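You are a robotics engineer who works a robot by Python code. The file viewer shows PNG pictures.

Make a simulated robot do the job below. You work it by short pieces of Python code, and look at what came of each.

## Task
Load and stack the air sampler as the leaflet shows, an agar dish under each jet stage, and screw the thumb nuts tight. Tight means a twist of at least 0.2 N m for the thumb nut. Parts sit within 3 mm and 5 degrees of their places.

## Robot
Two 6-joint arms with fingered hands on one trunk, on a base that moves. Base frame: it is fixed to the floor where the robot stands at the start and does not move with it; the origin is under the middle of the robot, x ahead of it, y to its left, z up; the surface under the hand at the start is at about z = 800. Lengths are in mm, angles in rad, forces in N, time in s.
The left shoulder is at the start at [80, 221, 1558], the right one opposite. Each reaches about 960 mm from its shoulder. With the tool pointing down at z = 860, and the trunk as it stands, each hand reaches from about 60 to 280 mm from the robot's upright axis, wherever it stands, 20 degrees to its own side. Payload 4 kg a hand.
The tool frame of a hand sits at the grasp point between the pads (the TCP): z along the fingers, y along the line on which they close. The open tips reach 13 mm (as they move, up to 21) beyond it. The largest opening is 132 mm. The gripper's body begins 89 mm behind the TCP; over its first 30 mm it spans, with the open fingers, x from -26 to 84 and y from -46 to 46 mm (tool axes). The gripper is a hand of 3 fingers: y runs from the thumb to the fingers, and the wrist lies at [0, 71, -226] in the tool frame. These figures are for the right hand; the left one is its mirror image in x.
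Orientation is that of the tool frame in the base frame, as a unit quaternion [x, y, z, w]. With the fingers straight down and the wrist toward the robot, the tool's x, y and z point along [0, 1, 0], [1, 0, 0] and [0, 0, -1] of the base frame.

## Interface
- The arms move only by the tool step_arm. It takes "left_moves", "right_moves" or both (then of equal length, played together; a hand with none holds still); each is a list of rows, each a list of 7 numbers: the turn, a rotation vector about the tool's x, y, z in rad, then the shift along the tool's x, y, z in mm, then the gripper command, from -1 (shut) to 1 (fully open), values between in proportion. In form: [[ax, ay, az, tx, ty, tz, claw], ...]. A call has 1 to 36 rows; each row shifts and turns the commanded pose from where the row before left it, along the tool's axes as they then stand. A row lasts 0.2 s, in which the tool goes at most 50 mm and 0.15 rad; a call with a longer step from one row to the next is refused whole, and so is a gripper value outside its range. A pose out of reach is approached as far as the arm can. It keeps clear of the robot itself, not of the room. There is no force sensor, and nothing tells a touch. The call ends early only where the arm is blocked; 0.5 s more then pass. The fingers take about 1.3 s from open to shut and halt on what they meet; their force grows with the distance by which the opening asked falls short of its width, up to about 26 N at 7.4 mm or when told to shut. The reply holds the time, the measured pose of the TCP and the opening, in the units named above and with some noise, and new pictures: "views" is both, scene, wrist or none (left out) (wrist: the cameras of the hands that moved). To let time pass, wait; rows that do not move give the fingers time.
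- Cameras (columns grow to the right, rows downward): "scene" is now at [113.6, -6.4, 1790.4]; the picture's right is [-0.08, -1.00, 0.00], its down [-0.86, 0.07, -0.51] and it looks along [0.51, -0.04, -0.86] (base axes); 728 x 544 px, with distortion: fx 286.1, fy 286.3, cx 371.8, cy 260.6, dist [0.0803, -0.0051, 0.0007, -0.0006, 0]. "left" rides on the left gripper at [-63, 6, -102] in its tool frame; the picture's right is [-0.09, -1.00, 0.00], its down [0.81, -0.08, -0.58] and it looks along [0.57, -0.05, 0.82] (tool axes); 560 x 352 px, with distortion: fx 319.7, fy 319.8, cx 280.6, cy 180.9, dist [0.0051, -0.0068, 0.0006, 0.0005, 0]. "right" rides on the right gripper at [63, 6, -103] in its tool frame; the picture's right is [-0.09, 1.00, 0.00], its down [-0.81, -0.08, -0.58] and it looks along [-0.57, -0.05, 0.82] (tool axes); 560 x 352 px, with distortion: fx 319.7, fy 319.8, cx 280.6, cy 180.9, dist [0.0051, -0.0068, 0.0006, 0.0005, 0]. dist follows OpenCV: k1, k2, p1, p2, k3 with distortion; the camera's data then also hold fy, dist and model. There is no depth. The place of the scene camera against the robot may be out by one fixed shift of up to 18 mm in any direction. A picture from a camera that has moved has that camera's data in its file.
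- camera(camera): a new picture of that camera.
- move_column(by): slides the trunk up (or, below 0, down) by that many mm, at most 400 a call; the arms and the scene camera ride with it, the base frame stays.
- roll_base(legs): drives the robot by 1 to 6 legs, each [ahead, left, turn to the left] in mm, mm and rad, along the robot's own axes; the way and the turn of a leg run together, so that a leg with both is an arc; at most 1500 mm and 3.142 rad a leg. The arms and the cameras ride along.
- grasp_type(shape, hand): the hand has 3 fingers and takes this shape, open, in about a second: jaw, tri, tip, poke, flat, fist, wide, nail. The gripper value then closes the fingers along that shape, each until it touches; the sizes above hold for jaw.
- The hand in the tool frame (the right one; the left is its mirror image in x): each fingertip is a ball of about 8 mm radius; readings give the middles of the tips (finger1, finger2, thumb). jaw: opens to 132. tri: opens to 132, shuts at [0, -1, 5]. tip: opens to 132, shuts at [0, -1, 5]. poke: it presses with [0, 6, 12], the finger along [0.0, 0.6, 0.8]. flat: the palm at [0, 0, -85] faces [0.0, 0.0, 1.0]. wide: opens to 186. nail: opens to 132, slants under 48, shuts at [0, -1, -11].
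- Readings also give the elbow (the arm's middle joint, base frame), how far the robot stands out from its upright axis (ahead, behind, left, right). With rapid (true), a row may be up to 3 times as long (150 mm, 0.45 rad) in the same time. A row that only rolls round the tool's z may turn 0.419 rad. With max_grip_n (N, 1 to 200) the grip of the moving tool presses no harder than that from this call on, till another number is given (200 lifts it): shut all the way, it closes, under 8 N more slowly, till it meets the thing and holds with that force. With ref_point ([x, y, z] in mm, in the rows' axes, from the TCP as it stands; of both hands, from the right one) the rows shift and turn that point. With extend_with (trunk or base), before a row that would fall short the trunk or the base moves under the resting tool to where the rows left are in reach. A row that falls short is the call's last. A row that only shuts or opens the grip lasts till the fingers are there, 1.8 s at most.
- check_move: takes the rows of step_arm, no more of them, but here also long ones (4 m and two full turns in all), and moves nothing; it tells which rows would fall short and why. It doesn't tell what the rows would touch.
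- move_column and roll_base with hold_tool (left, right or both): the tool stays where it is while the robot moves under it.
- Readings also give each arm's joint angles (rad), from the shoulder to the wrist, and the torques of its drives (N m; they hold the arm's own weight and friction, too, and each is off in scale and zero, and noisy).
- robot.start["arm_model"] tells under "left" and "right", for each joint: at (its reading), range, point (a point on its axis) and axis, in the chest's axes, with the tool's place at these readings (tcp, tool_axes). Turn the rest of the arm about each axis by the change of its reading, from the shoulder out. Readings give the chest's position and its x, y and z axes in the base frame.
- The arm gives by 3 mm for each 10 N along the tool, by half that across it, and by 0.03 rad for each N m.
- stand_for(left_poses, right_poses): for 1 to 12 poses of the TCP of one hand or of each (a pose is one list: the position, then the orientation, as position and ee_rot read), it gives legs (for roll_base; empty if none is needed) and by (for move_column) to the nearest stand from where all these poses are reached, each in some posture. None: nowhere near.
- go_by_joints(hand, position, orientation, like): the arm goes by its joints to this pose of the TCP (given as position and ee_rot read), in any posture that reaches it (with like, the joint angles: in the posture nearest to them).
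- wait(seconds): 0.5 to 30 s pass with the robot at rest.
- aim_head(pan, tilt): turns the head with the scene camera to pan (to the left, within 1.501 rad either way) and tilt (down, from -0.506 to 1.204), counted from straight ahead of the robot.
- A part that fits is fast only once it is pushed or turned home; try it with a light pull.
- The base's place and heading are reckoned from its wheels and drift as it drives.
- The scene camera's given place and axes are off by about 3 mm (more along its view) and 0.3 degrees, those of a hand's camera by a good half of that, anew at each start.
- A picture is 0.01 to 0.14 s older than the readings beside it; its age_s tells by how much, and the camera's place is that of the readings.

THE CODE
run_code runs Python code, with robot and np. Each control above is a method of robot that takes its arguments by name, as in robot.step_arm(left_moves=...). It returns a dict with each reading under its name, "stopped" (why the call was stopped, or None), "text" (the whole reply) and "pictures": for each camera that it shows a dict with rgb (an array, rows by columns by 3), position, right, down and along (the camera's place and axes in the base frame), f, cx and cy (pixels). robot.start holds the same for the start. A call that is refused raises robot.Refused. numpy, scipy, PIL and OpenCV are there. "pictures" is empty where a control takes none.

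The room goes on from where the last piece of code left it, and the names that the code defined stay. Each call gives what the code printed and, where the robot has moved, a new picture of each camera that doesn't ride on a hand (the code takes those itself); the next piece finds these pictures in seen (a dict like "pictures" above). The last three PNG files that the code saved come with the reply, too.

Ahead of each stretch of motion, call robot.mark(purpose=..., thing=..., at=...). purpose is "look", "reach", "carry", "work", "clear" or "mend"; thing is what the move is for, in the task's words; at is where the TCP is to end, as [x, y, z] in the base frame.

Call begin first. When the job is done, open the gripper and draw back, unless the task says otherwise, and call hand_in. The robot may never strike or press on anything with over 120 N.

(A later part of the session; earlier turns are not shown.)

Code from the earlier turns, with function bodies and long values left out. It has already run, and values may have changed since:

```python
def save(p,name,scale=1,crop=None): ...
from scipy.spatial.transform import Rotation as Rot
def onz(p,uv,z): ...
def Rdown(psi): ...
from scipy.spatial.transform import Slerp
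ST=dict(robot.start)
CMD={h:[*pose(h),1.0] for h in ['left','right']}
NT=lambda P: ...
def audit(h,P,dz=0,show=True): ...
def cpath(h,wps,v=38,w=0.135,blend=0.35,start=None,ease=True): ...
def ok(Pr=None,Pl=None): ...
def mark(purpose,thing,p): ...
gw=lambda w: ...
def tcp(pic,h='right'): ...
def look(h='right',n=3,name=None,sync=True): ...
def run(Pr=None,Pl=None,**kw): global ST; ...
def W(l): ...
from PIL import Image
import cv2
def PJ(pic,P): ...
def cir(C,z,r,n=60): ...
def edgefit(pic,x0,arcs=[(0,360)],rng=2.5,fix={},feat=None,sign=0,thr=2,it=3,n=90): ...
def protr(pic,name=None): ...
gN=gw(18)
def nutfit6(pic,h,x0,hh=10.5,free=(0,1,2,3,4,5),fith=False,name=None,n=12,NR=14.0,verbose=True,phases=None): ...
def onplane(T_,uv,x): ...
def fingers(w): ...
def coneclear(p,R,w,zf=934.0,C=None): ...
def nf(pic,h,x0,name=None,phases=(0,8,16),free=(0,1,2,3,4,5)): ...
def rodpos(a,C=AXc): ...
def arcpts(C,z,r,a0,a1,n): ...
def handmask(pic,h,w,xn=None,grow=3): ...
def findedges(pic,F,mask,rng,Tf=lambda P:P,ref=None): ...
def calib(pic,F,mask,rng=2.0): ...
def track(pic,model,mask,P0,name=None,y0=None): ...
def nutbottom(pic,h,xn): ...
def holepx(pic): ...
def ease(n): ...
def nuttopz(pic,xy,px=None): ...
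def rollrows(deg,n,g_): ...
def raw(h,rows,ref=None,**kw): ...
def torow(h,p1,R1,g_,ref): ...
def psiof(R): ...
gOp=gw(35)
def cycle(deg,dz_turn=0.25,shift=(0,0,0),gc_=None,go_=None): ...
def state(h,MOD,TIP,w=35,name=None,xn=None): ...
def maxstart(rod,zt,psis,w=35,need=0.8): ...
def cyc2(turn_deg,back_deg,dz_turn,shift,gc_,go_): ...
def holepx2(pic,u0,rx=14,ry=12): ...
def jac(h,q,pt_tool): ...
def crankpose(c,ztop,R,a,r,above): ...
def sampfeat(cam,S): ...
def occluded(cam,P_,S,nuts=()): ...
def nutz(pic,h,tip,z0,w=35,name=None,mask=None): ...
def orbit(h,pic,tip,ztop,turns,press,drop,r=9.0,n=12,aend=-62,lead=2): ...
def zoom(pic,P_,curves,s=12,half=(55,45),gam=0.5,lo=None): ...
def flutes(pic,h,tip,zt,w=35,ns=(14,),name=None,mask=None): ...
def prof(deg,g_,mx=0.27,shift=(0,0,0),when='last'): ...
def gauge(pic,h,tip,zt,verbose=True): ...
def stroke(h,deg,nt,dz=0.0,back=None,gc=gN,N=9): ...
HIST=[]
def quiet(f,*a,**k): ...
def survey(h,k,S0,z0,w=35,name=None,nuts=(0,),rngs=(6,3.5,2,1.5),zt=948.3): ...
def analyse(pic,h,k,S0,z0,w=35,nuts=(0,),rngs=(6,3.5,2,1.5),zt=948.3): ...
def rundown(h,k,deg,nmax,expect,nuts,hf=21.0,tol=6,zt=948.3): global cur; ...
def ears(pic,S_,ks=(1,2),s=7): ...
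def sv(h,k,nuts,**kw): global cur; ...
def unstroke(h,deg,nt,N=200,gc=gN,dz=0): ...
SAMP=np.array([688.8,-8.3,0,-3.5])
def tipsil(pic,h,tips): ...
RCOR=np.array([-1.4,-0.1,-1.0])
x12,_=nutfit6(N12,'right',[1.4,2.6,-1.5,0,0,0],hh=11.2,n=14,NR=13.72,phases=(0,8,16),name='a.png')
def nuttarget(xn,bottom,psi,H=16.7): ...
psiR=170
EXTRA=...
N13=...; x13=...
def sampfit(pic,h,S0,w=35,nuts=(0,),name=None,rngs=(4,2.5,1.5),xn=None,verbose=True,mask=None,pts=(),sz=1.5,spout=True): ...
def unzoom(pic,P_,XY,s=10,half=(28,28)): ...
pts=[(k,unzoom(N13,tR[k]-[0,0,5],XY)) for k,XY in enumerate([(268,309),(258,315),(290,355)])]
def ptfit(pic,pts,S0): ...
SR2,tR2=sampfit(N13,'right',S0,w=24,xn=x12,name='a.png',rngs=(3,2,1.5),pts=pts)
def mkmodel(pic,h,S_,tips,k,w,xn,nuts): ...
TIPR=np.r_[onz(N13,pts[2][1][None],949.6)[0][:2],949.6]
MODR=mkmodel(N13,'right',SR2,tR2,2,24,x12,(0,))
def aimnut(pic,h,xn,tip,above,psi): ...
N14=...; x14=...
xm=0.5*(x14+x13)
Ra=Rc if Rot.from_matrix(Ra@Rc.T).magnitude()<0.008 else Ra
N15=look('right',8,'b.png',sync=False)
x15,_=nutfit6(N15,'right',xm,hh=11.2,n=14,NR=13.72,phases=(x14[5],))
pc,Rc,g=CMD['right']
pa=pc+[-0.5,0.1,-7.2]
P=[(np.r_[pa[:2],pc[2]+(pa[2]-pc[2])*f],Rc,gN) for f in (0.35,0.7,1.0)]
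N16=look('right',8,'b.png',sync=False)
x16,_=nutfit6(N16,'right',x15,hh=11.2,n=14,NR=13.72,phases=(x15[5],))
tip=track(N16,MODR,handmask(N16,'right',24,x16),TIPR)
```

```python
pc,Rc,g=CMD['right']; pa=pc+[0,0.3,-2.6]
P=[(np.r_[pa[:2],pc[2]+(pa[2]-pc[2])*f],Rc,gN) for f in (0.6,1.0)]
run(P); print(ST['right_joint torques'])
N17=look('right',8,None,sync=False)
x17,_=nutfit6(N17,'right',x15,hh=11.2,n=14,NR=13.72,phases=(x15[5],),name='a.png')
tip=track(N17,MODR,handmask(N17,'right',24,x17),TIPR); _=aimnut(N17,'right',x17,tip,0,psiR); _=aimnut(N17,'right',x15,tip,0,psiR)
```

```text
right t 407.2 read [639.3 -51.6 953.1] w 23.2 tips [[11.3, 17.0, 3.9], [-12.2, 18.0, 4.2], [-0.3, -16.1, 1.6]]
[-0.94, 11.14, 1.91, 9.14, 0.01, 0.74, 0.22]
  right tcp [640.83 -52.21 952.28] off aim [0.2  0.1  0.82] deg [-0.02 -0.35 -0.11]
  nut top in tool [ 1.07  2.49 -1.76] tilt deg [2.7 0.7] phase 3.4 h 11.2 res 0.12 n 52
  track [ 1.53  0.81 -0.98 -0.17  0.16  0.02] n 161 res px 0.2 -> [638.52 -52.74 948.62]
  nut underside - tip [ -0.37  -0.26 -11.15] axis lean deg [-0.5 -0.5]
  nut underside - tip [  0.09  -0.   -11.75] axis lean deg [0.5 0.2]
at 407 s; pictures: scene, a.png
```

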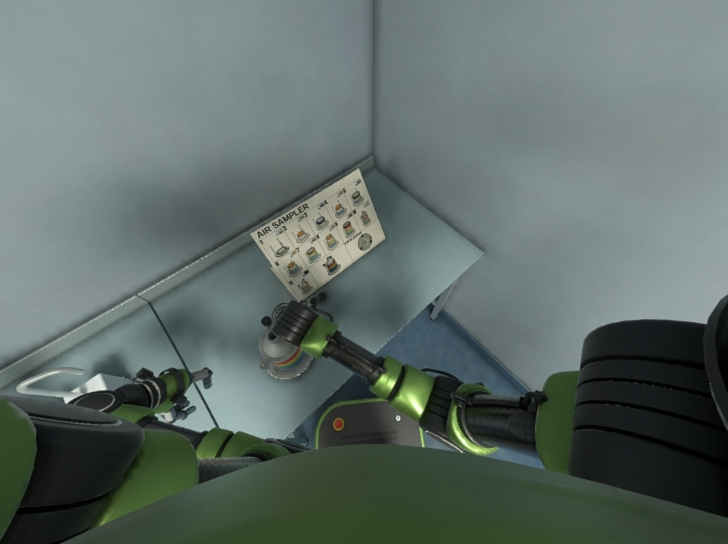

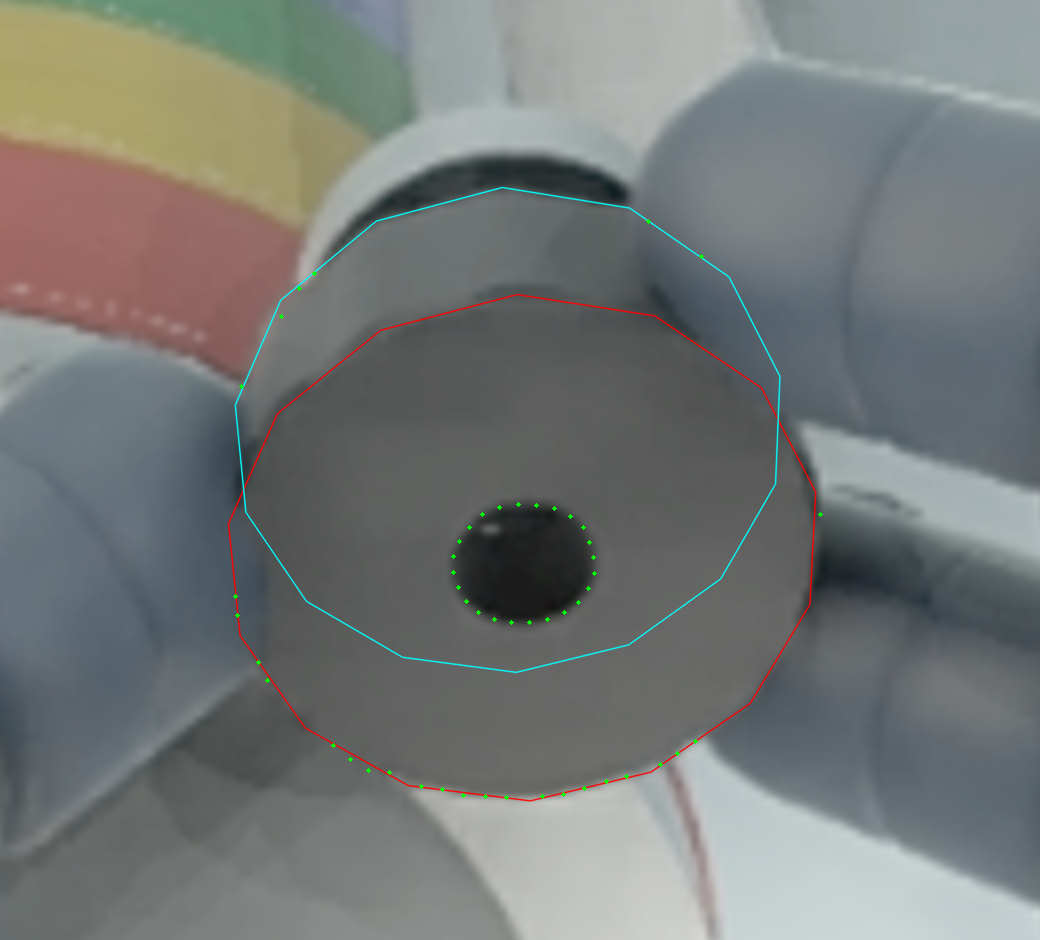

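```python
def aboutrod(h,xn,deg,dz,g_,mx=0.2):
    "turn the hand about the upright line through the nut"
    pc,Rc,_=CMD[h]; Rm=Rot.from_rotvec([xn[3],xn[4],0]).as_matrix(); c=pc+Rc@(xn[:3]+(RCOR if h=='right' else 0)+5*Rm[:,2])
    fr=np.cumsum([r_[2] for r_ in prof(deg,g_,mx)]); P=[]
    for i,a in enumerate(fr):
        Z=Rot.from_rotvec([0,0,-a]).as_matrix(); P.append((c+Z@(pc-c)-[0,0,dz*min(1,(i+1)/3)],Z@Rc,g_))
    return P
P=aboutrod('right',x15,76,1.2,gN,mx=0.14); print(len(P),psiof(P[-1][1]),[round(coneclear(p_,R_,24,937,SAMP[:2]),1) for p_,R_,g_ in P])
if ok(P):
    run(P); print(ST['right_joint torques'])
    N18=look('right',8,'b.png',sync=False)
    x18,_=nutfit6(N18,'right',x15,hh=11.2,n=14,NR=13.72,phases=(x15[5],x15[5]+8,x15[5]+16))
    S_,t_=sampfit(N18,'right',SR2,w=24,xn=x18,rngs=(4,2.5,1.5)); _=aimnut(N18,'right',x18,t_[2],0,94)
```

```text
11 94.03357268964938 [np.float64(4.0), np.float64(4.4), np.float64(5.3), np.float64(4.1), np.float64(3.1), np.float64(2.6), np.float64(2.5), np.float64(2.5), np.float64(2.5), np.float64(2.5), np.float64(2.0)]
right t 410.0 read [635.3 -53.8 951.2] w 23.6 tips [[11.8, 15.9, 3.9], [-12.2, 18.0, 4.2], [-0.1, -17.3, 2.0]]
[-1.25, 15.16, 1.91, 8.14, 0.0, 0.85, 0.72]
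  right tcp [637.54 -53.81 952.46] off aim [-0.88 -0.21  2.2 ] deg [-0.18 -0.58  0.12]
  nut top in tool [ 1.81  2.46 -3.  ] tilt deg [2.9 2. ] phase 9.7 h 11.2 res 0.163 n 63
  sampler [687.52  -8.84   0.58  -4.13] tilt [ 0.34 -0.64] {0: (15, 0.01), 1: (14, -0.03), 2: (9, 0.01), 4: (50, -0.04), 5: (10, 0.03), 12: (6, 0.13), 14: (12, 0.03), 15: (12, 0.02)} []
  nut underside - tip [ 1.44  0.72 -9.15] axis lean deg [-1.3  0.2]
at 410 s; pictures: scene, b.png
```

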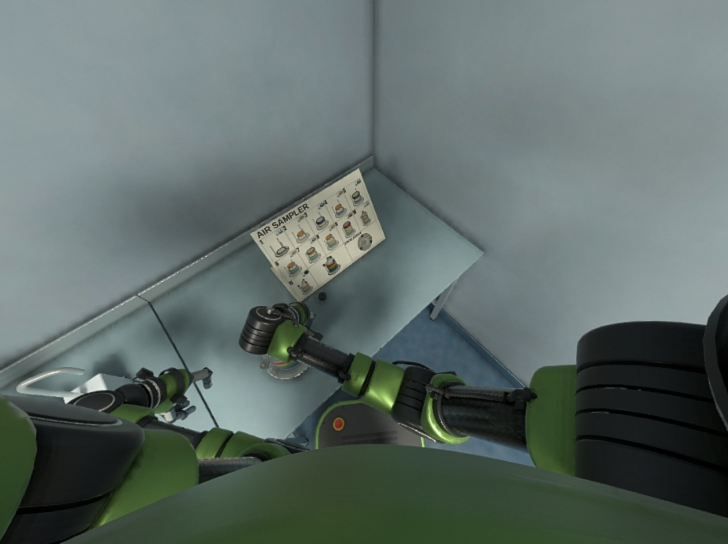

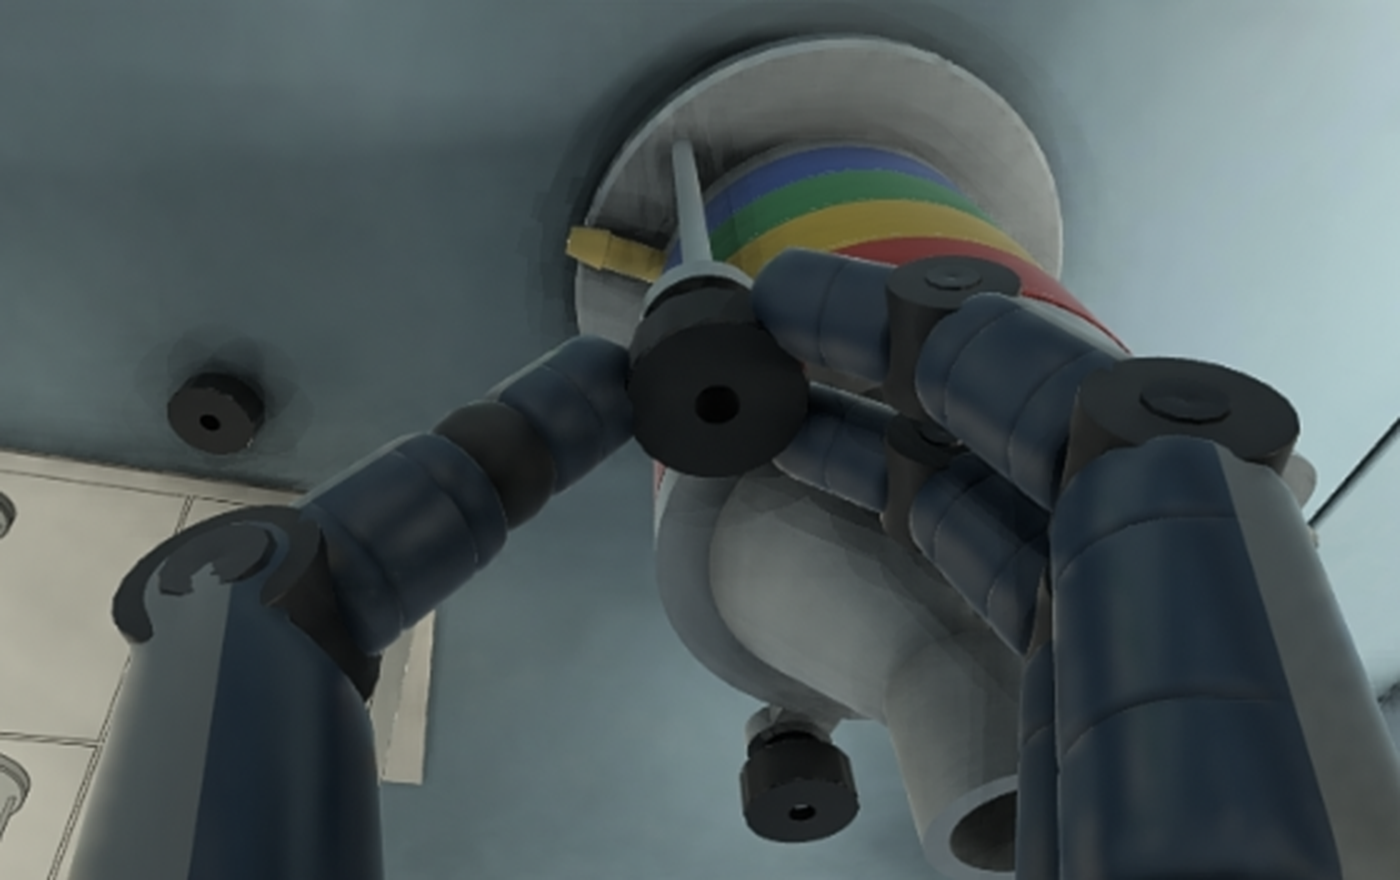

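```python
REFM={'left':np.array([0.6,2.6,0]),'right':np.array([1.3,2.6,0])}; REF=np.array([0.0,2.6,0])
pc,Rc,g=CMD['right']; R1=Rdown(171); p1=np.r_[637.8,-52.8,956.0]-R1@REFM['right']
ref5=np.array([0,2.6,5.]); c0=pc+Rc@ref5; c1=p1+R1@ref5; sl=Slerp([0,1],Rot.from_matrix([Rc,R1])); P=[(pc,Rc,gw(29))]
for f in (0.06,0.22,0.42,0.62,0.82,0.95,1.0):
    R_=sl(f).as_matrix(); c=c0+(c1-c0)*[f,f,min(1,f/0.08)]; P.append((c-R_@ref5,R_,gw(33) if f<0.1 else gOp))
print([round(coneclear(p_,R_,35,937,SAMP[:2]),1) for p_,R_,g_ in P])
P=[P[0]]+[x for a,b in zip(P[:-1],P[1:]) for x in ([b] if Rot.from_matrix(a[1].T@b[1]).magnitude()<0.148 else [(0.5*(a[0]+a[1]@ref5+b[0]+b[1]@ref5)-Slerp([0,1],Rot.from_matrix([a[1],b[1]]))(0.5).as_matrix()@ref5,Slerp([0,1],Rot.from_matrix([a[1],b[1]]))(0.5).as_matrix(),b[2]),b])]
if ok(P):
    run(P); print(ST['right_joint torques'])
    cur=dict(S=SR2.copy(),z=955.0); o=sv('right',2,(0,2),name='b.png',rngs=(4,2.5,1.5))
    tip=track(cur['pic'],MODR,handmask(cur['pic'],'right',35,np.r_[cur['nt'],0,0,0]),TIPR)
    print(nuttopz(cur['pic'],tip,PJ(cur['pic'],[np.r_[cur['t'][2][:2],cur['z']]])[0])[0]-tip[2]+1.3)
    Image.fromarray(zoom(cur['pic'],cur['t'][2],[(cir(cur['t'][2],cur['z'],13.35),(255,0,0))],s=9,half=(52,50),lo=(0.05,0.65))).save('a.png')
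```

```text
[np.float64(-0.5), np.float64(3.2), np.float64(7.4), np.float64(7.7), np.float64(9.6), np.float64(8.4), np.float64(8.0), np.float64(8.0)]
right t 413.6 read [640.2 -52.5 955.7] w 35.2 tips [[11.6, 25.2, 5.2], [-11.2, 25.2, 5.4], [0.3, -27.4, 4.3]]
[-0.52, 11.44, 1.83, 9.98, -0.07, 0.75, 0.11]
  right tcp [641.15 -52.78 954.92] off aim [ 0.58 -0.86 -1.08] deg [-0.39 -0.46 -0.23]
  flutes (n, amp, phase) [(14, 0.157, 0.9)] pts 222
  psi 170.8 sampler [690.2  -9.5  -1.3  -3.5] nut [637.2 -52.9] in tool [0.79 3.9  0.56] tcp over flange 20.9 gauge 6.03 phase 0.9
  track [ 0.33  0.55 -0.61 -0.08 -0.04  0.07] n 159 res px 0.13 -> [637.32 -52.99 948.99]
6.681308422154006
at 414 s; pictures: scene, b.png, a.png
```

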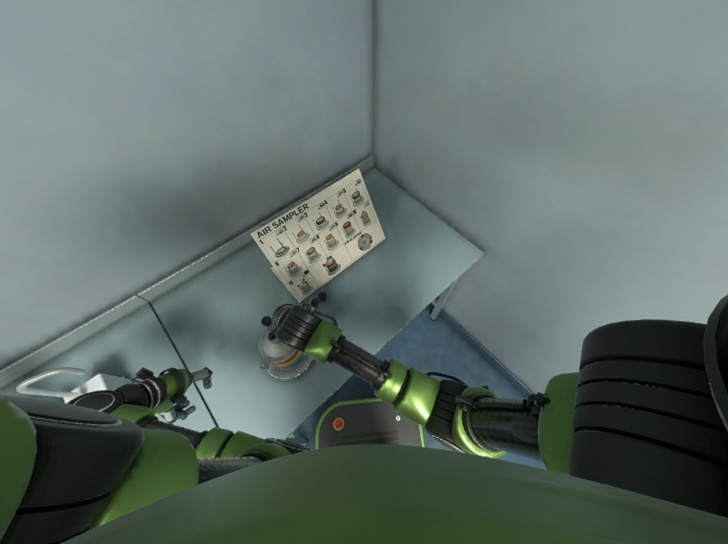

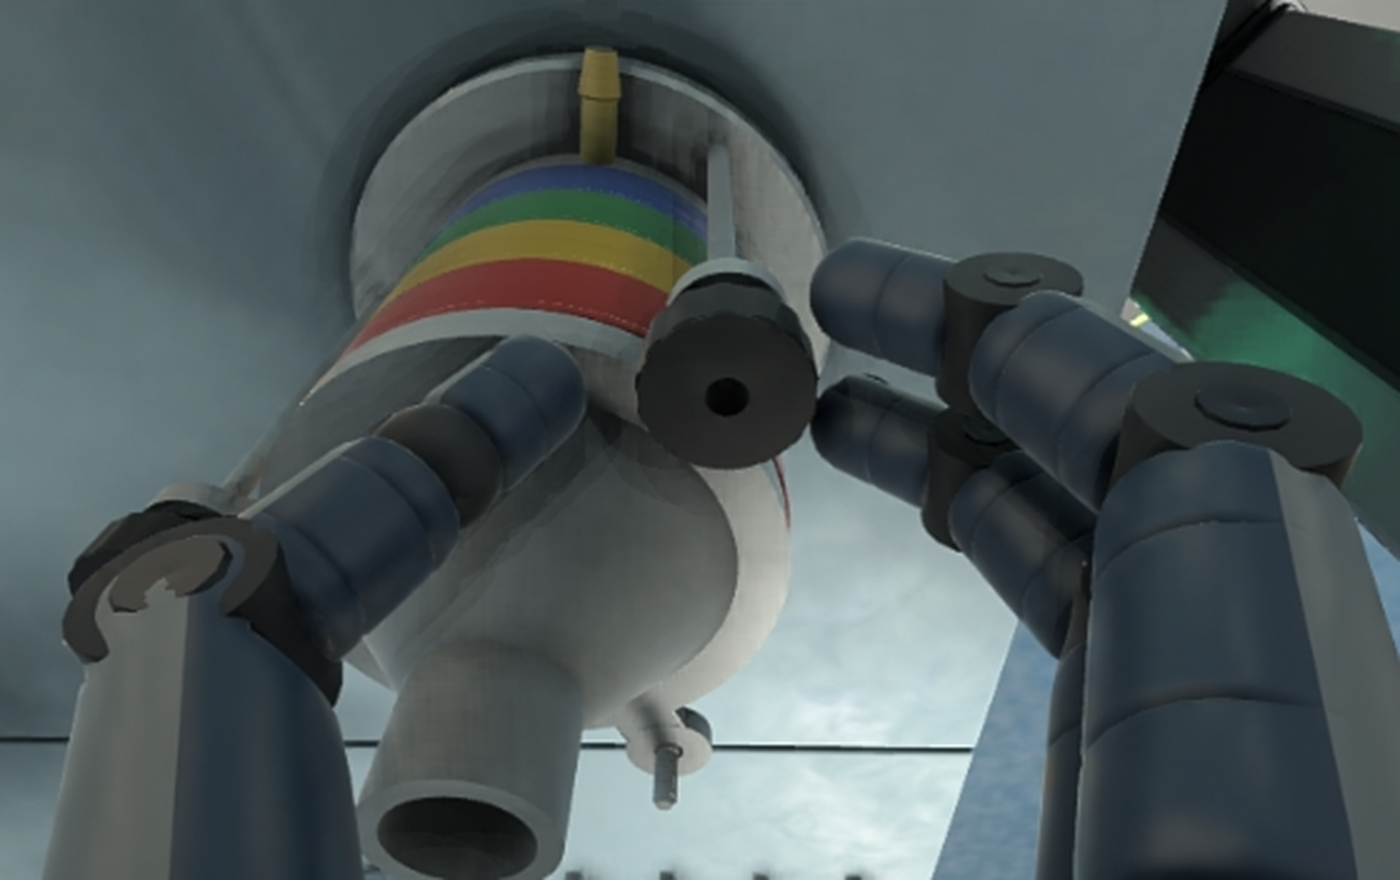

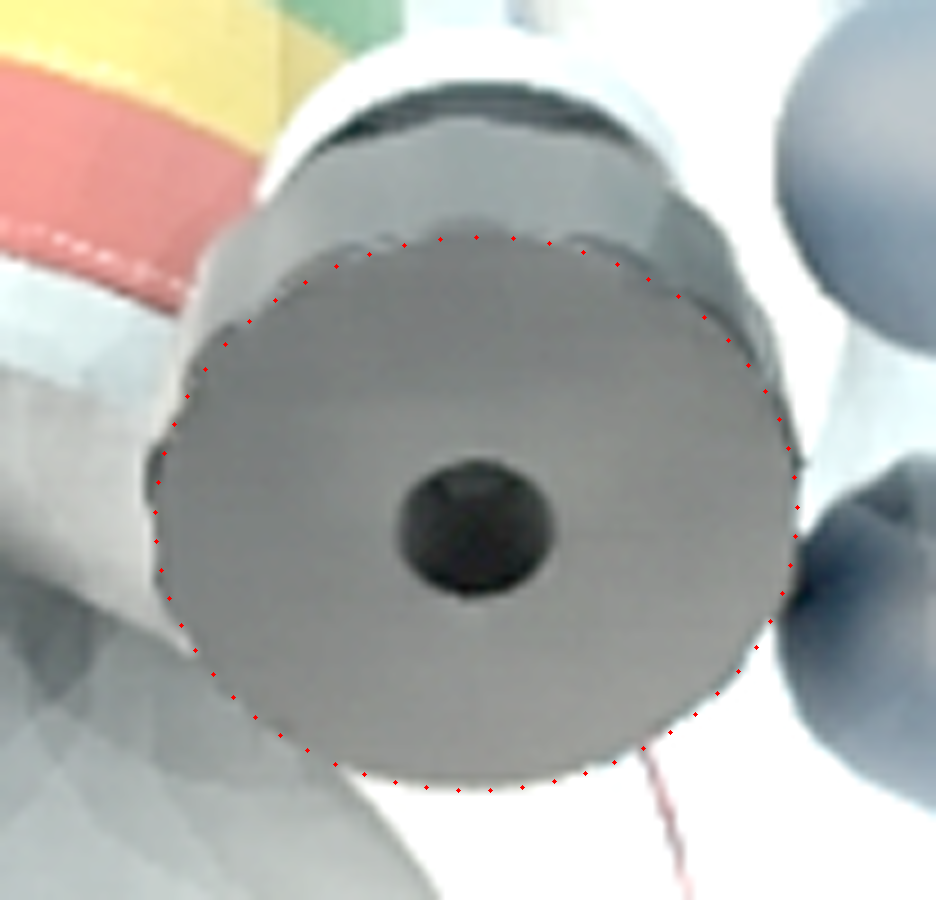

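```python
def strokes(h,deg,nt,n=1,dz=0.0,N=9):
    e=(nt-REFM[h])[:2]; now=e*0.7 if np.abs(e).max()>2.0 else np.zeros(2); late=(e-now)*0.5
    rows=[[0,0,0,now[0],now[1],0,gw(30)]] if now.any() else []
    for i in range(n):
        rows+=[[0,0,0,0,0,0,gN]]+prof(deg,gN)+[[0,0,0,0,0,0,gOp]]+prof(-deg,gOp,mx=0.3,shift=(late[0],late[1],dz) if i==0 else (0,0,0))
    return raw(h,rows,REF,max_grip_n=N)
def rundown(h,k,deg,nmax,expect,nuts,hf=21.0,tol=6,n=1,MOD=None,TIP=None,stop=2.9):
    global cur
    for i in range(nmax):
        p,R=tcp(cur['pic'],h); hh=p[2]-934.0
        strokes(h,deg,cur['nt'],n,float(np.clip((hh-hf)*0.4,-0.8,0.8)))
        old=cur; o=sv(h,k,nuts,rngs=(4,2.5,1.5)); S_=o['S']; g2=None
        if MOD is not None:
            tip=track(o['pic'],MOD,handmask(o['pic'],h,35,np.r_[o['nt'],0,0,0]),TIP,y0=np.r_[o['t'][k][:2]-TIP[:2],0]); g2=round(nuttopz(o['pic'],tip,PJ(o['pic'],[np.r_[o['t'][k][:2],o['z']]])[0])[0]-tip[2]+1.3,2)
        P_=360/14; d=((old['ph']-old['S'][3])-(o['ph']-S_[3])-expect*n+P_/2)%P_-P_/2; mv=np.hypot(*(S_-old['S'])[:2]); dy=S_[3]-old['S'][3]
        HIST.append((h,k,round(expect*n+d,1),round(o['z']-948.3,2),g2,np.round(S_,1),o['pic']))
        print('== turn',round(expect*n+d,1),'gauge',round(o['z']-948.3,2),g2,'sampler',np.round(S_,1),'nut',np.round(o['nt'],1),'tq',ST[h+'_joint torques'][3:])
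        if abs(d)>tol or mv>3.5 or abs(dy)>1.2 or np.abs(o['nt']-REFM[h])[:2].max()>3.5 or o['z']-948.3<stop: break
quiet(rundown,'right',2,74,3,70,(0,2),22.0,7,1,MODR,TIPR)
```

```text
== turn 69.1 gauge 6.79 6.53 sampler [690.8  -9.1   0.2  -3.5] nut [1.4 2.3 2. ] tq [10.62, -0.08, 0.78, 0.1]
== turn 70.7 gauge 6.06 6.21 sampler [690.2 -10.7  -0.6  -3.5] nut [1.  2.3 1.1] tq [10.63, -0.07, 0.78, 0.12]
right t 428.1 stopped None pos [640.4, -51.3, 956.5] w 35.7 [[11.5, 25.9, 5.7], [-12.7, 25.7, 5.6], [-0.2, -26.6, 4.3]] tq [-0.77, 12.48, 1.84, 10.72, -0.11, 0.6, 0.14]
  right tcp [639.86 -50.79 957.06] off aim [-0.48  0.71  0.84] deg [-0.17 -0.5   0.1 ]
  flutes (n, amp, phase) [(14, 0.175, 23.4)] pts 235
  psi 171.1 sampler [690.2  -8.7   0.   -3.5] nut [637.4 -51.8] in tool [1.33 2.32 2.76] tcp over flange 23.1 gauge 5.98 phase 23.4
  track [ 0.37  1.4   0.54 -0.06 -0.01  0.  ] n 172 res px 0.18 -> [637.37 -52.15 950.14]
== turn 69.1 gauge 5.98 6.09 sampler [690.2  -8.7   0.   -3.5] nut [1.3 2.3 2.8] tq [10.72, -0.11, 0.6, 0.14]
at 428 s; pictures: scene
```

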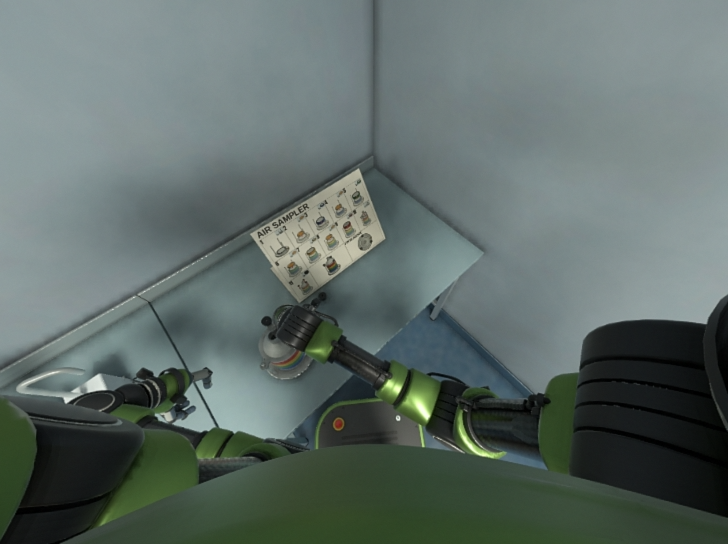

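```python
quiet(rundown,'right',2,74,6,69.6,(0,2),21.8,8,2,MODR,TIPR,3.6)
save(cur['pic'],'a.png',2)
```

```text
== turn 139.6 gauge 5.53 5.68 sampler [690.9  -8.5  -1.2  -3.5] nut [2.2 2.6 0.7] tq [9.8, -0.1, 0.6, 0.1]
== turn 139.1 gauge 5.17 5.27 sampler [690.2  -9.8  -1.   -3.6] nut [0.9 3.1 1.8] tq [10.72, -0.11, 0.71, 0.12]
== turn 141.8 gauge 4.49 4.93 sampler [691.4  -9.2  -0.5  -3.4] nut [1.  1.2 4.4] tq [9.82, -0.1, 0.79, 0.11]
== turn 137.3 gauge 4.41 4.7 sampler [690.9 -10.   -0.9  -3.5] nut [1.7 4.  1.8] tq [10.62, -0.09, 0.74, 0.08]
== turn 141.6 gauge 4.04 4.17 sampler [691.4  -9.7  -0.2  -3.5] nut [1. 2. 4.] tq [10.64, -0.09, 0.68, 0.07]
right t 486.0 stopped None pos [640.1, -50.6, 956.2] w 34.5 [[12.0, 25.8, 4.9], [-11.9, 25.2, 5.4], [-0.2, -26.6, 4.3]] tq [-0.62, 11.12, 1.84, 10.44, -0.08, 0.77, 0.14]
  right tcp [641.85 -51.91 955.56] off aim [ 1.42 -0.24 -0.6 ] deg [-0.12 -0.3   0.07]
  flutes (n, amp, phase) [(14, 0.155, 10.0)] pts 235
  psi 171.1 sampler [691.6 -10.2  -0.7  -3.6] nut [638.7 -53.5] in tool [2.08 2.9  3.84] tcp over flange 21.6 gauge 3.41 phase 10.0
  track [ 1.69 -0.13 -0.15  0.01  0.02 -0.01] n 160 res px 0.15 -> [638.69 -53.68 949.45]
== turn 136.9 gauge 3.41 3.82 sampler [691.6 -10.2  -0.7  -3.6] nut [2.1 2.9 3.8] tq [10.44, -0.08, 0.77, 0.14]
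at 486 s; pictures: scene, a.png
```

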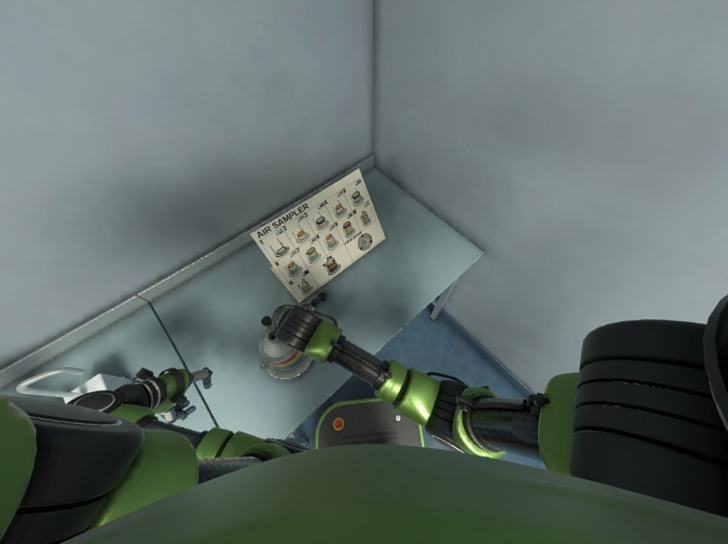

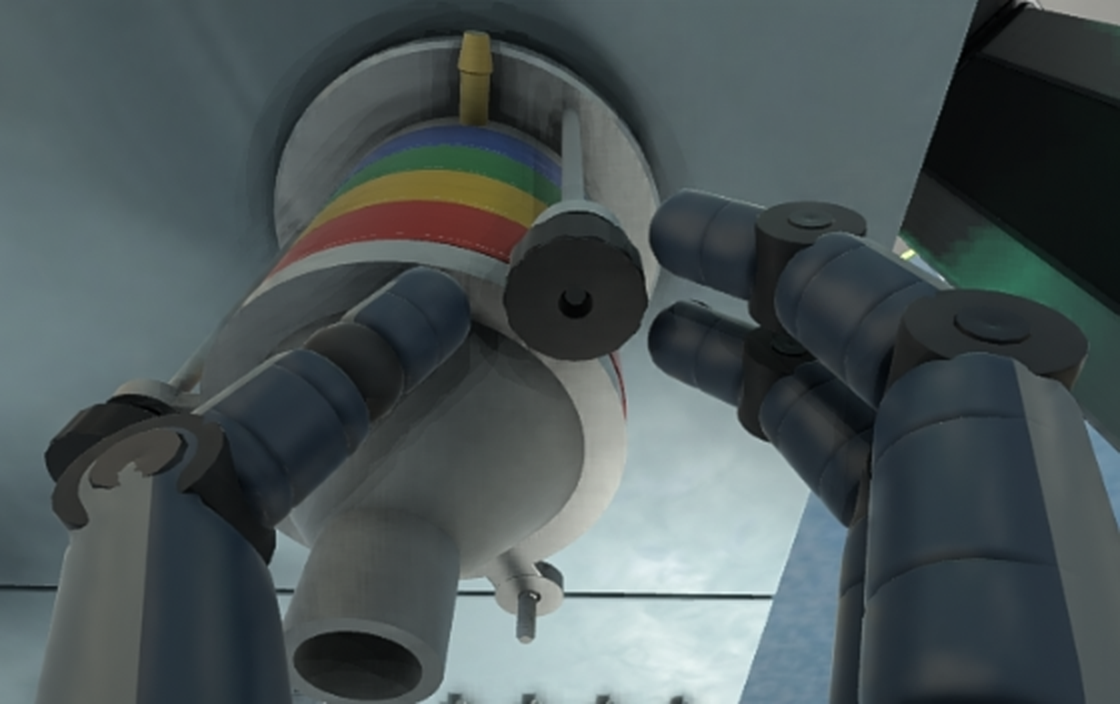

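```python
def shiftof(a,ua,b,ub,hw,search=5,s=6):
    up=lambda im,u,w: cv2.resize(cv2.getRectSubPix(im['rgb'].astype(np.float32).mean(2),(2*w[0]+1,2*w[1]+1),(float(u[0]),float(u[1]))),None,fx=s,fy=s,interpolation=cv2.INTER_CUBIC)
    M=cv2.matchTemplate(up(b,ub,(hw[0]+search,hw[1]+search)),up(a,ua,hw),cv2.TM_CCOEFF_NORMED); j=np.unravel_index(M.argmax(),M.shape)
    return np.array([j[1],j[0]])/s-search+np.array(ub)-ua,M.max()
def earlift(ref,Sref,pic,S_,k,utip,uear,hwe=(7,7)):
    T0=np.r_[rodpos(-16.9+120*k+Sref[3],Sref[:2]),948.3+Sref[2]]; T1=np.r_[rodpos(-16.9+120*k+S_[3],S_[:2]),948.3+S_[2]]; g=PJ(pic,[T1])[0]-PJ(ref,[T0])[0]
    a,qa=shiftof(ref,np.array(utip),pic,utip+g,(7,5)); b,qb=shiftof(ref,np.array(uear),pic,uear+a,hwe,search=9)
    v=(PJ(ref,[T0-[0,0,13]])[0]-PJ(ref,[T0-[0,0,14]])[0]); return round(float((b-a)@v/(v@v)),2),round(min(qa,qb),2)
REFR=cur; uT=np.array([263.,318.5]); uE=np.array([273.,284.])
for hh_ in HIST[-6:]: print(earlift(REFR['pic'],REFR['S'],hh_[6],hh_[5],1,uT,uE),end=' ')
print()
for i in range(4):
    quiet(rundown,'right',2,74,1,69.6,(0,2),21.3,8,1,MODR,TIPR,0); l_=earlift(REFR['pic'],REFR['S'],cur['pic'],cur['S'],1,uT,uE); print('== ear lift',l_)
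    if l_[0]>0.4 or cur['z']-948.3<2.65: break
Image.fromarray(np.hstack(ears(REFR['pic'],REFR['S'],(1,))+ears(cur['pic'],cur['S'],(1,)))).save('a.png')
```

```text
(0.0, np.float32(0.99)) (0.13, np.float32(0.99)) (0.25, np.float32(0.99)) (0.01, np.float32(0.99)) (0.11, np.float32(0.99)) (0.0, np.float32(1.0)) 
right t 490.9 stopped None pos [639.4, -52.6, 955.2] w 34.8 [[12.7, 25.0, 5.5], [-11.9, 25.2, 5.4], [-0.2, -26.6, 4.3]] tq [-0.54, 11.13, 1.8, 10.53, -0.13, 0.6, 0.13]
  right tcp [640.82 -52.36 955.02] off aim [ 0.66 -0.36 -1.03] deg [-0.26 -0.33  0.05]
  flutes (n, amp, phase) [(14, 0.17, 17.9)] pts 237
  psi 171.0 sampler [690.8  -9.4  -1.1  -3.4] nut [637.9 -53.1] in tool [1.21 2.74 3.18] tcp over flange 21.0 gauge 3.53 phase 17.9
  track [ 1.03  0.54 -0.33 -0.08  0.06  0.15] n 159 res px 0.18 -> [638.03 -53.01 949.27]
== turn 69.4 gauge 3.53 3.59 sampler [690.8  -9.4  -1.1  -3.4] nut [1.2 2.7 3.2] tq [10.53, -0.13, 0.6, 0.13]

== ear lift (0.0, np.float32(0.99))
right t 495.8 stopped None pos [639.0, -51.8, 956.2] w 34.7 [[12.7, 25.0, 5.5], [-11.9, 25.2, 5.4], [-0.2, -26.6, 4.3]] tq [-0.66, 11.32, 1.79, 10.45, -0.09, 0.78, 0.11]
  right tcp [639.36 -53.12 955.4 ] off aim [-0.75 -1.18 -0.77] deg [-0.21 -0.41 -0.13]
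  flutes (n, amp, phase) [(14, 0.161, 2.8)] pts 235
  psi 170.9 sampler [690.4 -10.4  -0.8  -3.6] nut [637.5 -53.9] in tool [1.08 1.73 3.65] tcp over flange 21.4 gauge 3.44 phase 2.8
  track [ 0.58 -0.38  0.05 -0.17  0.07  0.04] n 156 res px 0.17 -> [637.57 -53.93 949.65]
== turn 66.4 gauge 3.44 3.36 sampler [690.4 -10.4  -0.8  -3.6] nut [1.1 1.7 3.6] tq [10.45, -0.09, 0.78, 0.11]

== ear lift (0.0, np.float32(0.99))
right t 500.7 stopped None pos [640.7, -52.6, 956.9] w 34.3 [[12.7, 25.0, 5.5], [-11.9, 25.2, 5.4], [-0.1, -26.1, 4.4]] tq [-0.96, 12.33, 1.76, 9.97, -0.2, 0.57, 0.12]
  right tcp [641.05 -51.44 956.06] off aim [ 0.49  0.52 -0.06] deg [-0.17 -0.18 -0.04]
  flutes (n, amp, phase) [(14, 0.178, 7.5)] pts 236
  psi 171.0 sampler [690.2  -9.   -0.7  -3.4] nut [637.4 -52.5] in tool [1.56 3.47 4.69] tcp over flange 22.1 gauge 3.07 phase 7.5
  track [ 0.43  0.95  0.03 -0.08  0.1   0.15] n 158 res px 0.14 -> [637.42 -52.6  949.63]
== turn 72.6 gauge 3.07 3.28 sampler [690.2  -9.   -0.7  -3.4] nut [1.6 3.5 4.7] tq [9.97, -0.2, 0.57, 0.12]

== ear lift (0.13, np.float32(0.99))
right t 505.5 stopped None pos [638.6, -51.0, 956.1] w 34.2 [[12.4, 26.2, 4.0], [-12.5, 25.6, 5.3], [-0.1, -26.1, 4.4]] tq [-0.51, 11.31, 1.67, 10.67, -0.14, 0.77, 0.12]
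  right tcp [639.2  -52.46 955.25] off aim [-0.9  -0.49 -0.57] deg [-0.36 -0.5  -0.31]
  flutes (n, amp, phase) [(14, 0.171, 15.2)] pts 235
  psi 170.7 sampler [691.  -10.5  -1.3  -3.7] nut [637.8 -54. ] in tool [1.71 1.15 3.98] tcp over flange 21.3 gauge 2.97 phase 15.2
  track [ 1.33 -0.39 -0.65 -0.06  0.18  0.03] n 159 res px 0.27 -> [638.33 -53.94 948.95]
== turn 69.2 gauge 2.97 3.32 sampler [691.  -10.5  -1.3  -3.7] nut [1.7 1.1 4. ] tq [10.67, -0.14, 0.77, 0.12]

== ear lift (-0.21, np.float32(0.99))
at 506 s; pictures: scene, a.png
```

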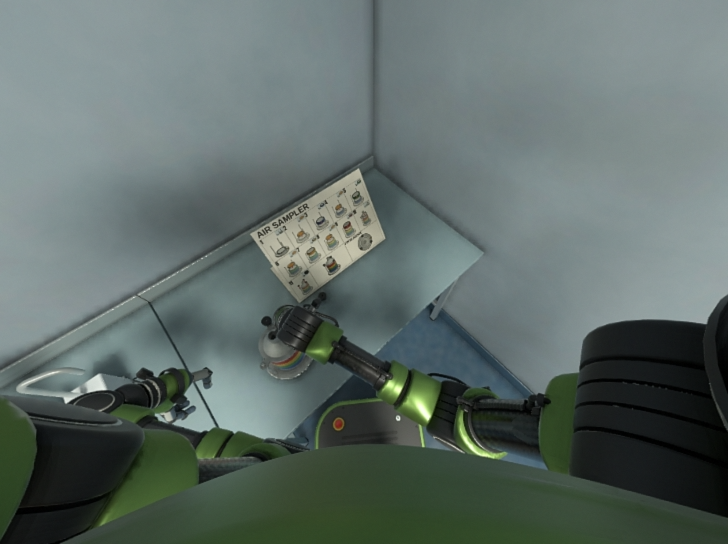

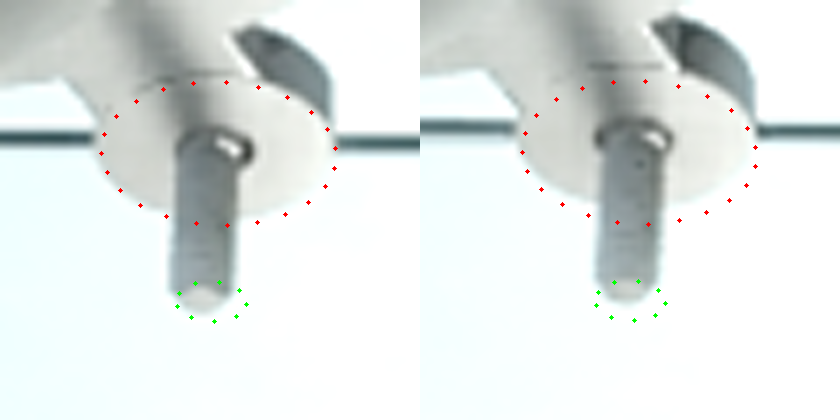

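```python
CURR=cur; SAMPR=np.array([690.7,-9.8,-0.8,-3.55]); RP=[rodpos(-16.9+120*k+SAMPR[3],SAMPR[:2]) for k in range(3)]; print(RP)
n2=edgefit(N18,[*onz(N18,np.array([[209/2.5-.3,422/2.5-.3]]),815.8)[0],3.25],[(0,360)],2,{2:815.8,3:3.25},sign=1,n=30)[0]; print(n2, NT(n2[:3]))
n2=np.array([719.5,-218.5,815.8])*0.5+0.5*n2[:3]
EXTRA['nutR']=(RP[2],14,954)
for psi in (112,120,130,140,150,158):
    R_=Rdown(psi); p_=np.r_[n2[:2],815]-R_@[1.3,2.3,0]; print(psi,end=' '); audit('right',[(p_,R_,gw(40)),(p_+[0,0,25],R_,gw(40))])
```

```text
[array([755.35, -33.91]), array([679.25,  58.24]), array([637.5 , -53.74])]
[ 720.57 -216.71  815.8     3.25] [[751.69 -29.63 815.8 ]]
112 right 2 rows; joint margin 0.30 (j4) max dq 0.32 {'board': 12, 'plate': 9, 'rods': 93, 'table': 2, 'stack': 86, 'baseplate': 94, 'spout': 86, 'cone1': 93, 'cone2': 94, 'nutF': 97, 'nutR': 82}
120 right 2 rows; joint margin 0.46 (j4) max dq 0.23 {'board': 9, 'plate': 7, 'rods': 93, 'table': 2, 'stack': 88, 'baseplate': 93, 'spout': 90, 'cone1': 96, 'cone2': 97, 'nutR': 82}
130 right 2 rows; joint margin 0.57 (j4) max dq 0.19 {'board': 6, 'plate': 4, 'rods': 95, 'table': 2, 'stack': 93, 'baseplate': 93, 'spout': 96, 'nutR': 84}
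140 right 2 rows; joint margin 0.63 (j4) max dq 0.18 {'board': 4, 'plate': 3, 'rods': 99, 'table': 2, 'stack': 100, 'baseplate': 94, 'nutR': 88}
150 right 2 rows; joint margin 0.38 (j7) max dq 0.17 {'board': 3, 'plate': 2, 'table': 2, 'baseplate': 95, 'nutR': 94}
158 right 2 rows; joint margin 0.13 (j7) max dq 0.16 {'board': 2, 'plate': 2, 'table': 2, 'baseplate': 97}
at 506 s; pictures: none, as the robot has not moved
```

```python
pc,Rc,g=CMD['right']; R2=Rdown(115); p2=np.r_[n2[:2],842]-R2@[1.3,2.3,0]; EXTRA['nozzle']=(SAMPR[:2]+80*np.array([np.cos(np.radians(-110.5)),np.sin(np.radians(-110.5))]),16,835)
P=cpath('right',W([(pc+[-1,-2,26],Rdown(169),gw(37),13),(np.array([665,-135,975.]),Rdown(146),gw(38),32),(p2+[-5,3,45],Rdown(120),gw(38),34),(p2,R2,gw(38),20)]))
audit('right',P[3:]); print([np.round(p_-pc) for p_,_,_ in P[:5]])
if ok(P):
    mark('reach','thumb nut',p2); run(P,max_grip_n=200)
    N20=look('right',8,'b.png',sync=False); p,R=tcp(N20,'right')
    x20,_=nutfit6(N20,'right',np.r_[R.T@(n2-p),0,0,0],hh=11.2,free=(0,1,2,5),n=14,NR=13.72,phases=(0,8,16),name='a.png'); print('nut',p+R@x20[:3])
```

```text
right 10 rows; joint margin 0.26 (j7) max dq 0.17 {'board': 25, 'plate': 31, 'rods': 15, 'table': 29, 'stack': 37, 'baseplate': 98, 'spout': 54, 'cone1': 45, 'cone2': 50, 'nutF': 79, 'nutR': 12, 'nozzle': 94}
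[array([-0., -0.,  4.]), array([-0., -1., 13.]), array([  2., -10.,  22.]), array([  8., -30.,  24.]), array([ 17., -57.,  21.])]
right t 508.6 read [ 721.7 -219.   843.3] w 36.1 tips [[12.4, 26.2, 4.0], [-11.2, 26.8, 4.9], [-0.2, -28.1, 3.4]]
  right tcp [ 722.71 -220.08  842.33] off aim [ 0.53 -0.94  0.33] deg [-0.06 -0.15 -0.05]
  nut top in tool [ 1.06  3.49 26.36] tilt deg [0. 0.] phase 17.5 h 11.2 res 0.139 n 84
nut [ 720.35 -217.4   815.96]
at 509 s; pictures: scene, b.png, a.png
```

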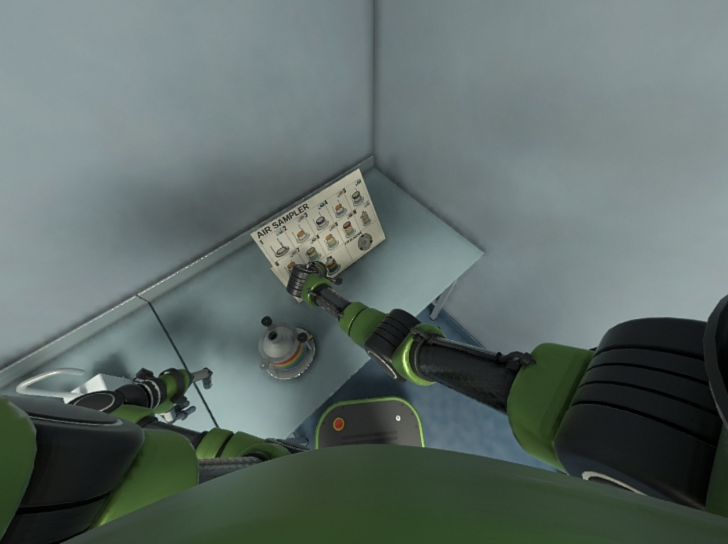

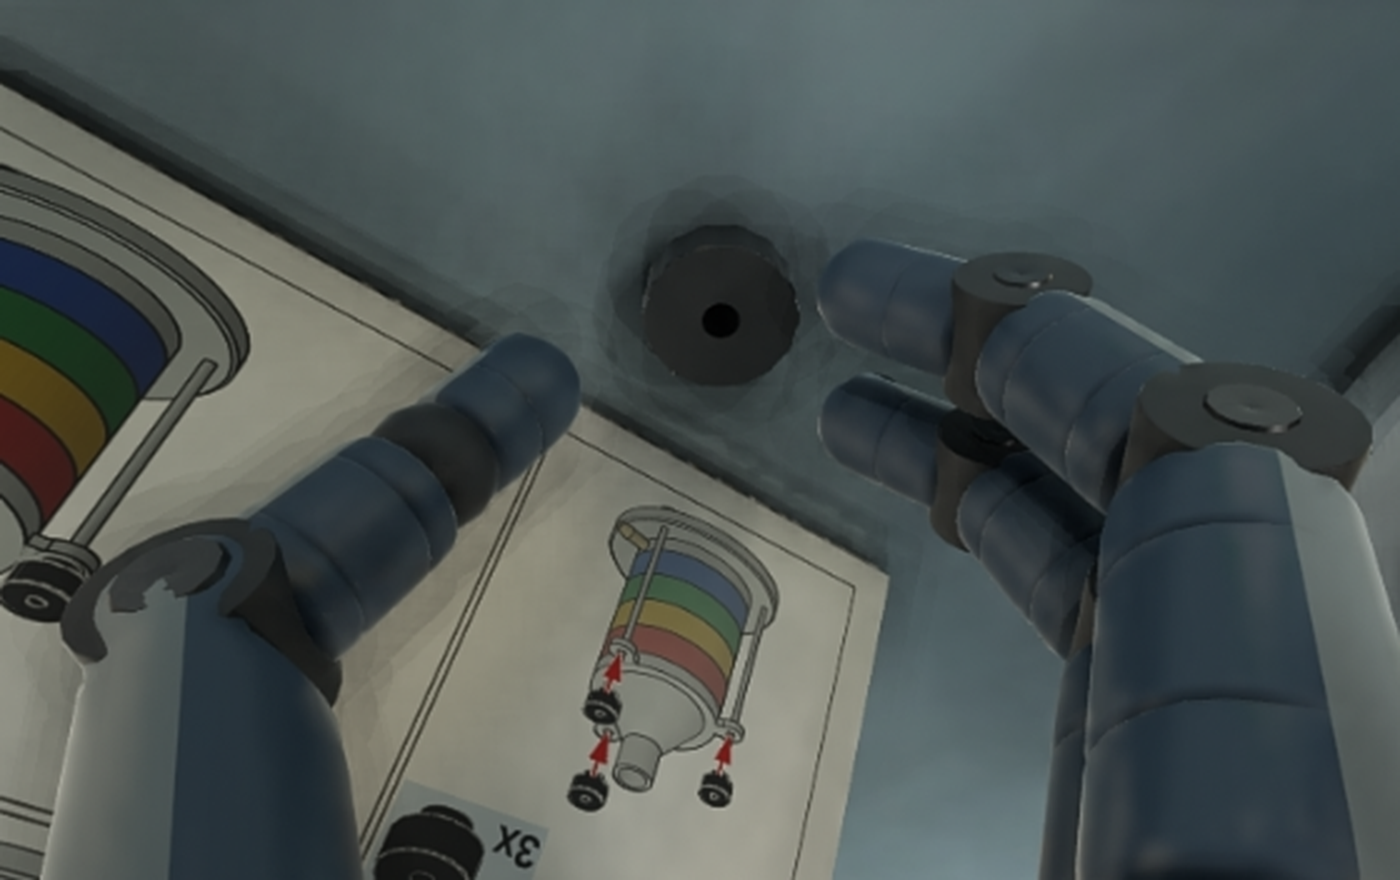

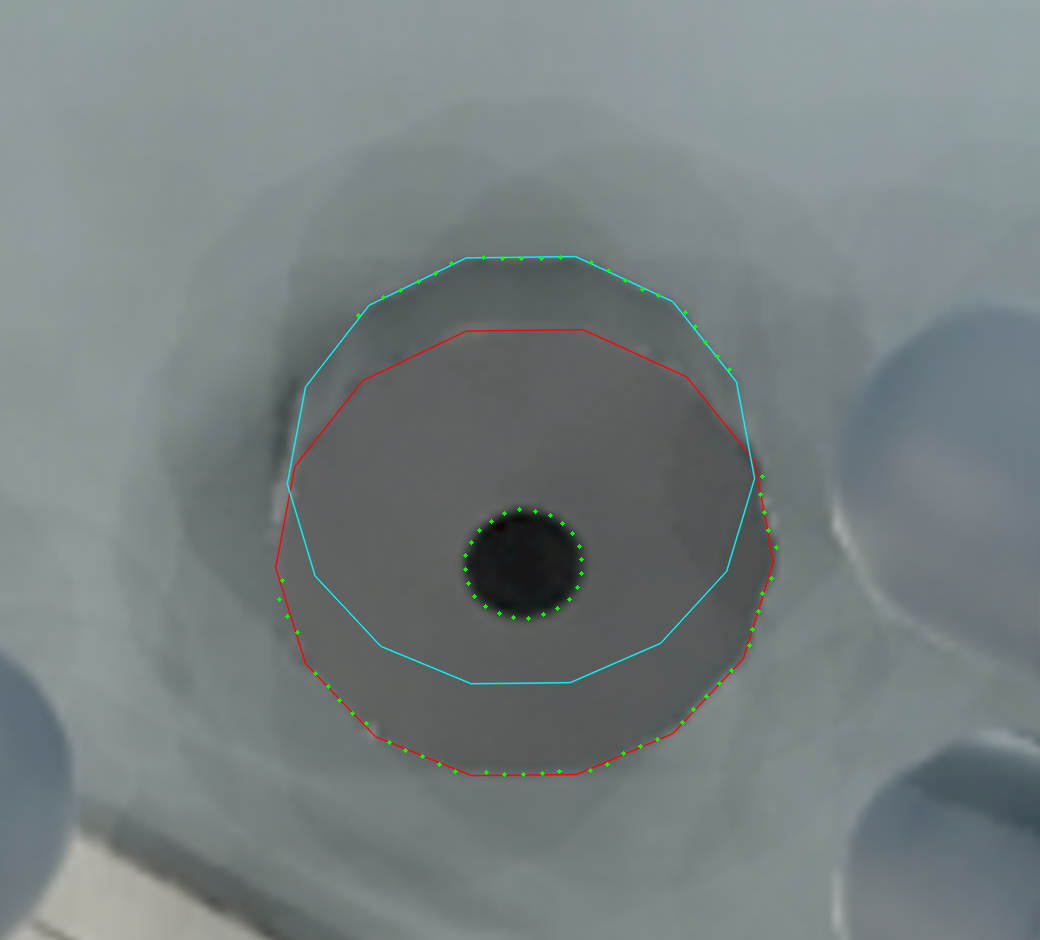

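```python
p,R=tcp(N20,'right'); sh=x20[:3]-[1.3,2.5,0]; d=R@np.array([sh[0],sh[1],0]); d[2]=815.0-p[2]; pc,Rc,g=CMD['right']; tgt=pc+d; print(d)
P=cpath('right',W([(pc+d*[1,1,0.45],Rc,g,12),(tgt,Rc,g,9)]))
if ok(P):
    mark('reach','thumb nut',tgt); run(P); print(ST['right_joint torques'])
    N21=look('right',6,None,sync=False)
    x21,_=nutfit6(N21,'right',[1.4,2.5,-1,0,0,0],hh=11.2,free=(0,1,2,5),n=14,NR=13.72,phases=(x20[5],))
    if abs(x21[0]-1.3)<2 and abs(x21[1]-2.5)<2.5 and abs(x21[2]+1)<2:
        pc,Rc,g=CMD['right']
        P=[(pc,Rc,gN),(pc+[0,0,4],Rc,gN),(pc+[0,0,13],Rc,gN),(pc+[-2,2,24],Rc,gN),(pc+[-4,4,32],Rc,gN)]
        mark('carry','thumb nut',P[-1][0]); run(P,max_grip_n=200)
        N22=look('right',8,'b.png',sync=False)
        x22,_=nutfit6(N22,'right',[1.2,2.6,-1.5,0.05,0,0],hh=11.2,n=14,NR=13.72,phases=(0,8,16),name='a.png')
```

```text
[ -0.2    1.   -27.33]
right t 510.1 read [ 721.  -217.1  815.8] w 36.1 tips [[12.4, 26.2, 4.0], [-12.3, 25.8, 5.2], [-0.4, -26.3, 3.6]]
[-0.99, 19.52, 1.73, 7.37, -0.41, 0.35, 0.26]
  right tcp [ 722.41 -219.55  814.21] off aim [ 0.42 -1.41 -0.46] deg [-0.08 -0.14 -0.08]
  nut top in tool [ 0.7   1.57 -1.46] tilt deg [0. 0.] phase 18.5 h 11.2 res 0.148 n 68
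right t 511.8 read [ 717.9 -215.9  846.7] w 19.8 tips [[11.9, 18.4, 5.1], [-12.3, 18.8, 4.0], [0.2, -17.0, 3.3]]
  right tcp [ 719.36 -215.92  846.89] off aim [ 1.37 -1.77  0.22] deg [-0.11 -0.22 -0.11]
  nut top in tool [ 1.7  2.6 -0.7] tilt deg [ 3.5 -5. ] phase 18.7 h 11.2 res 0.167 n 73
at 512 s; pictures: scene, b.png, a.png
```

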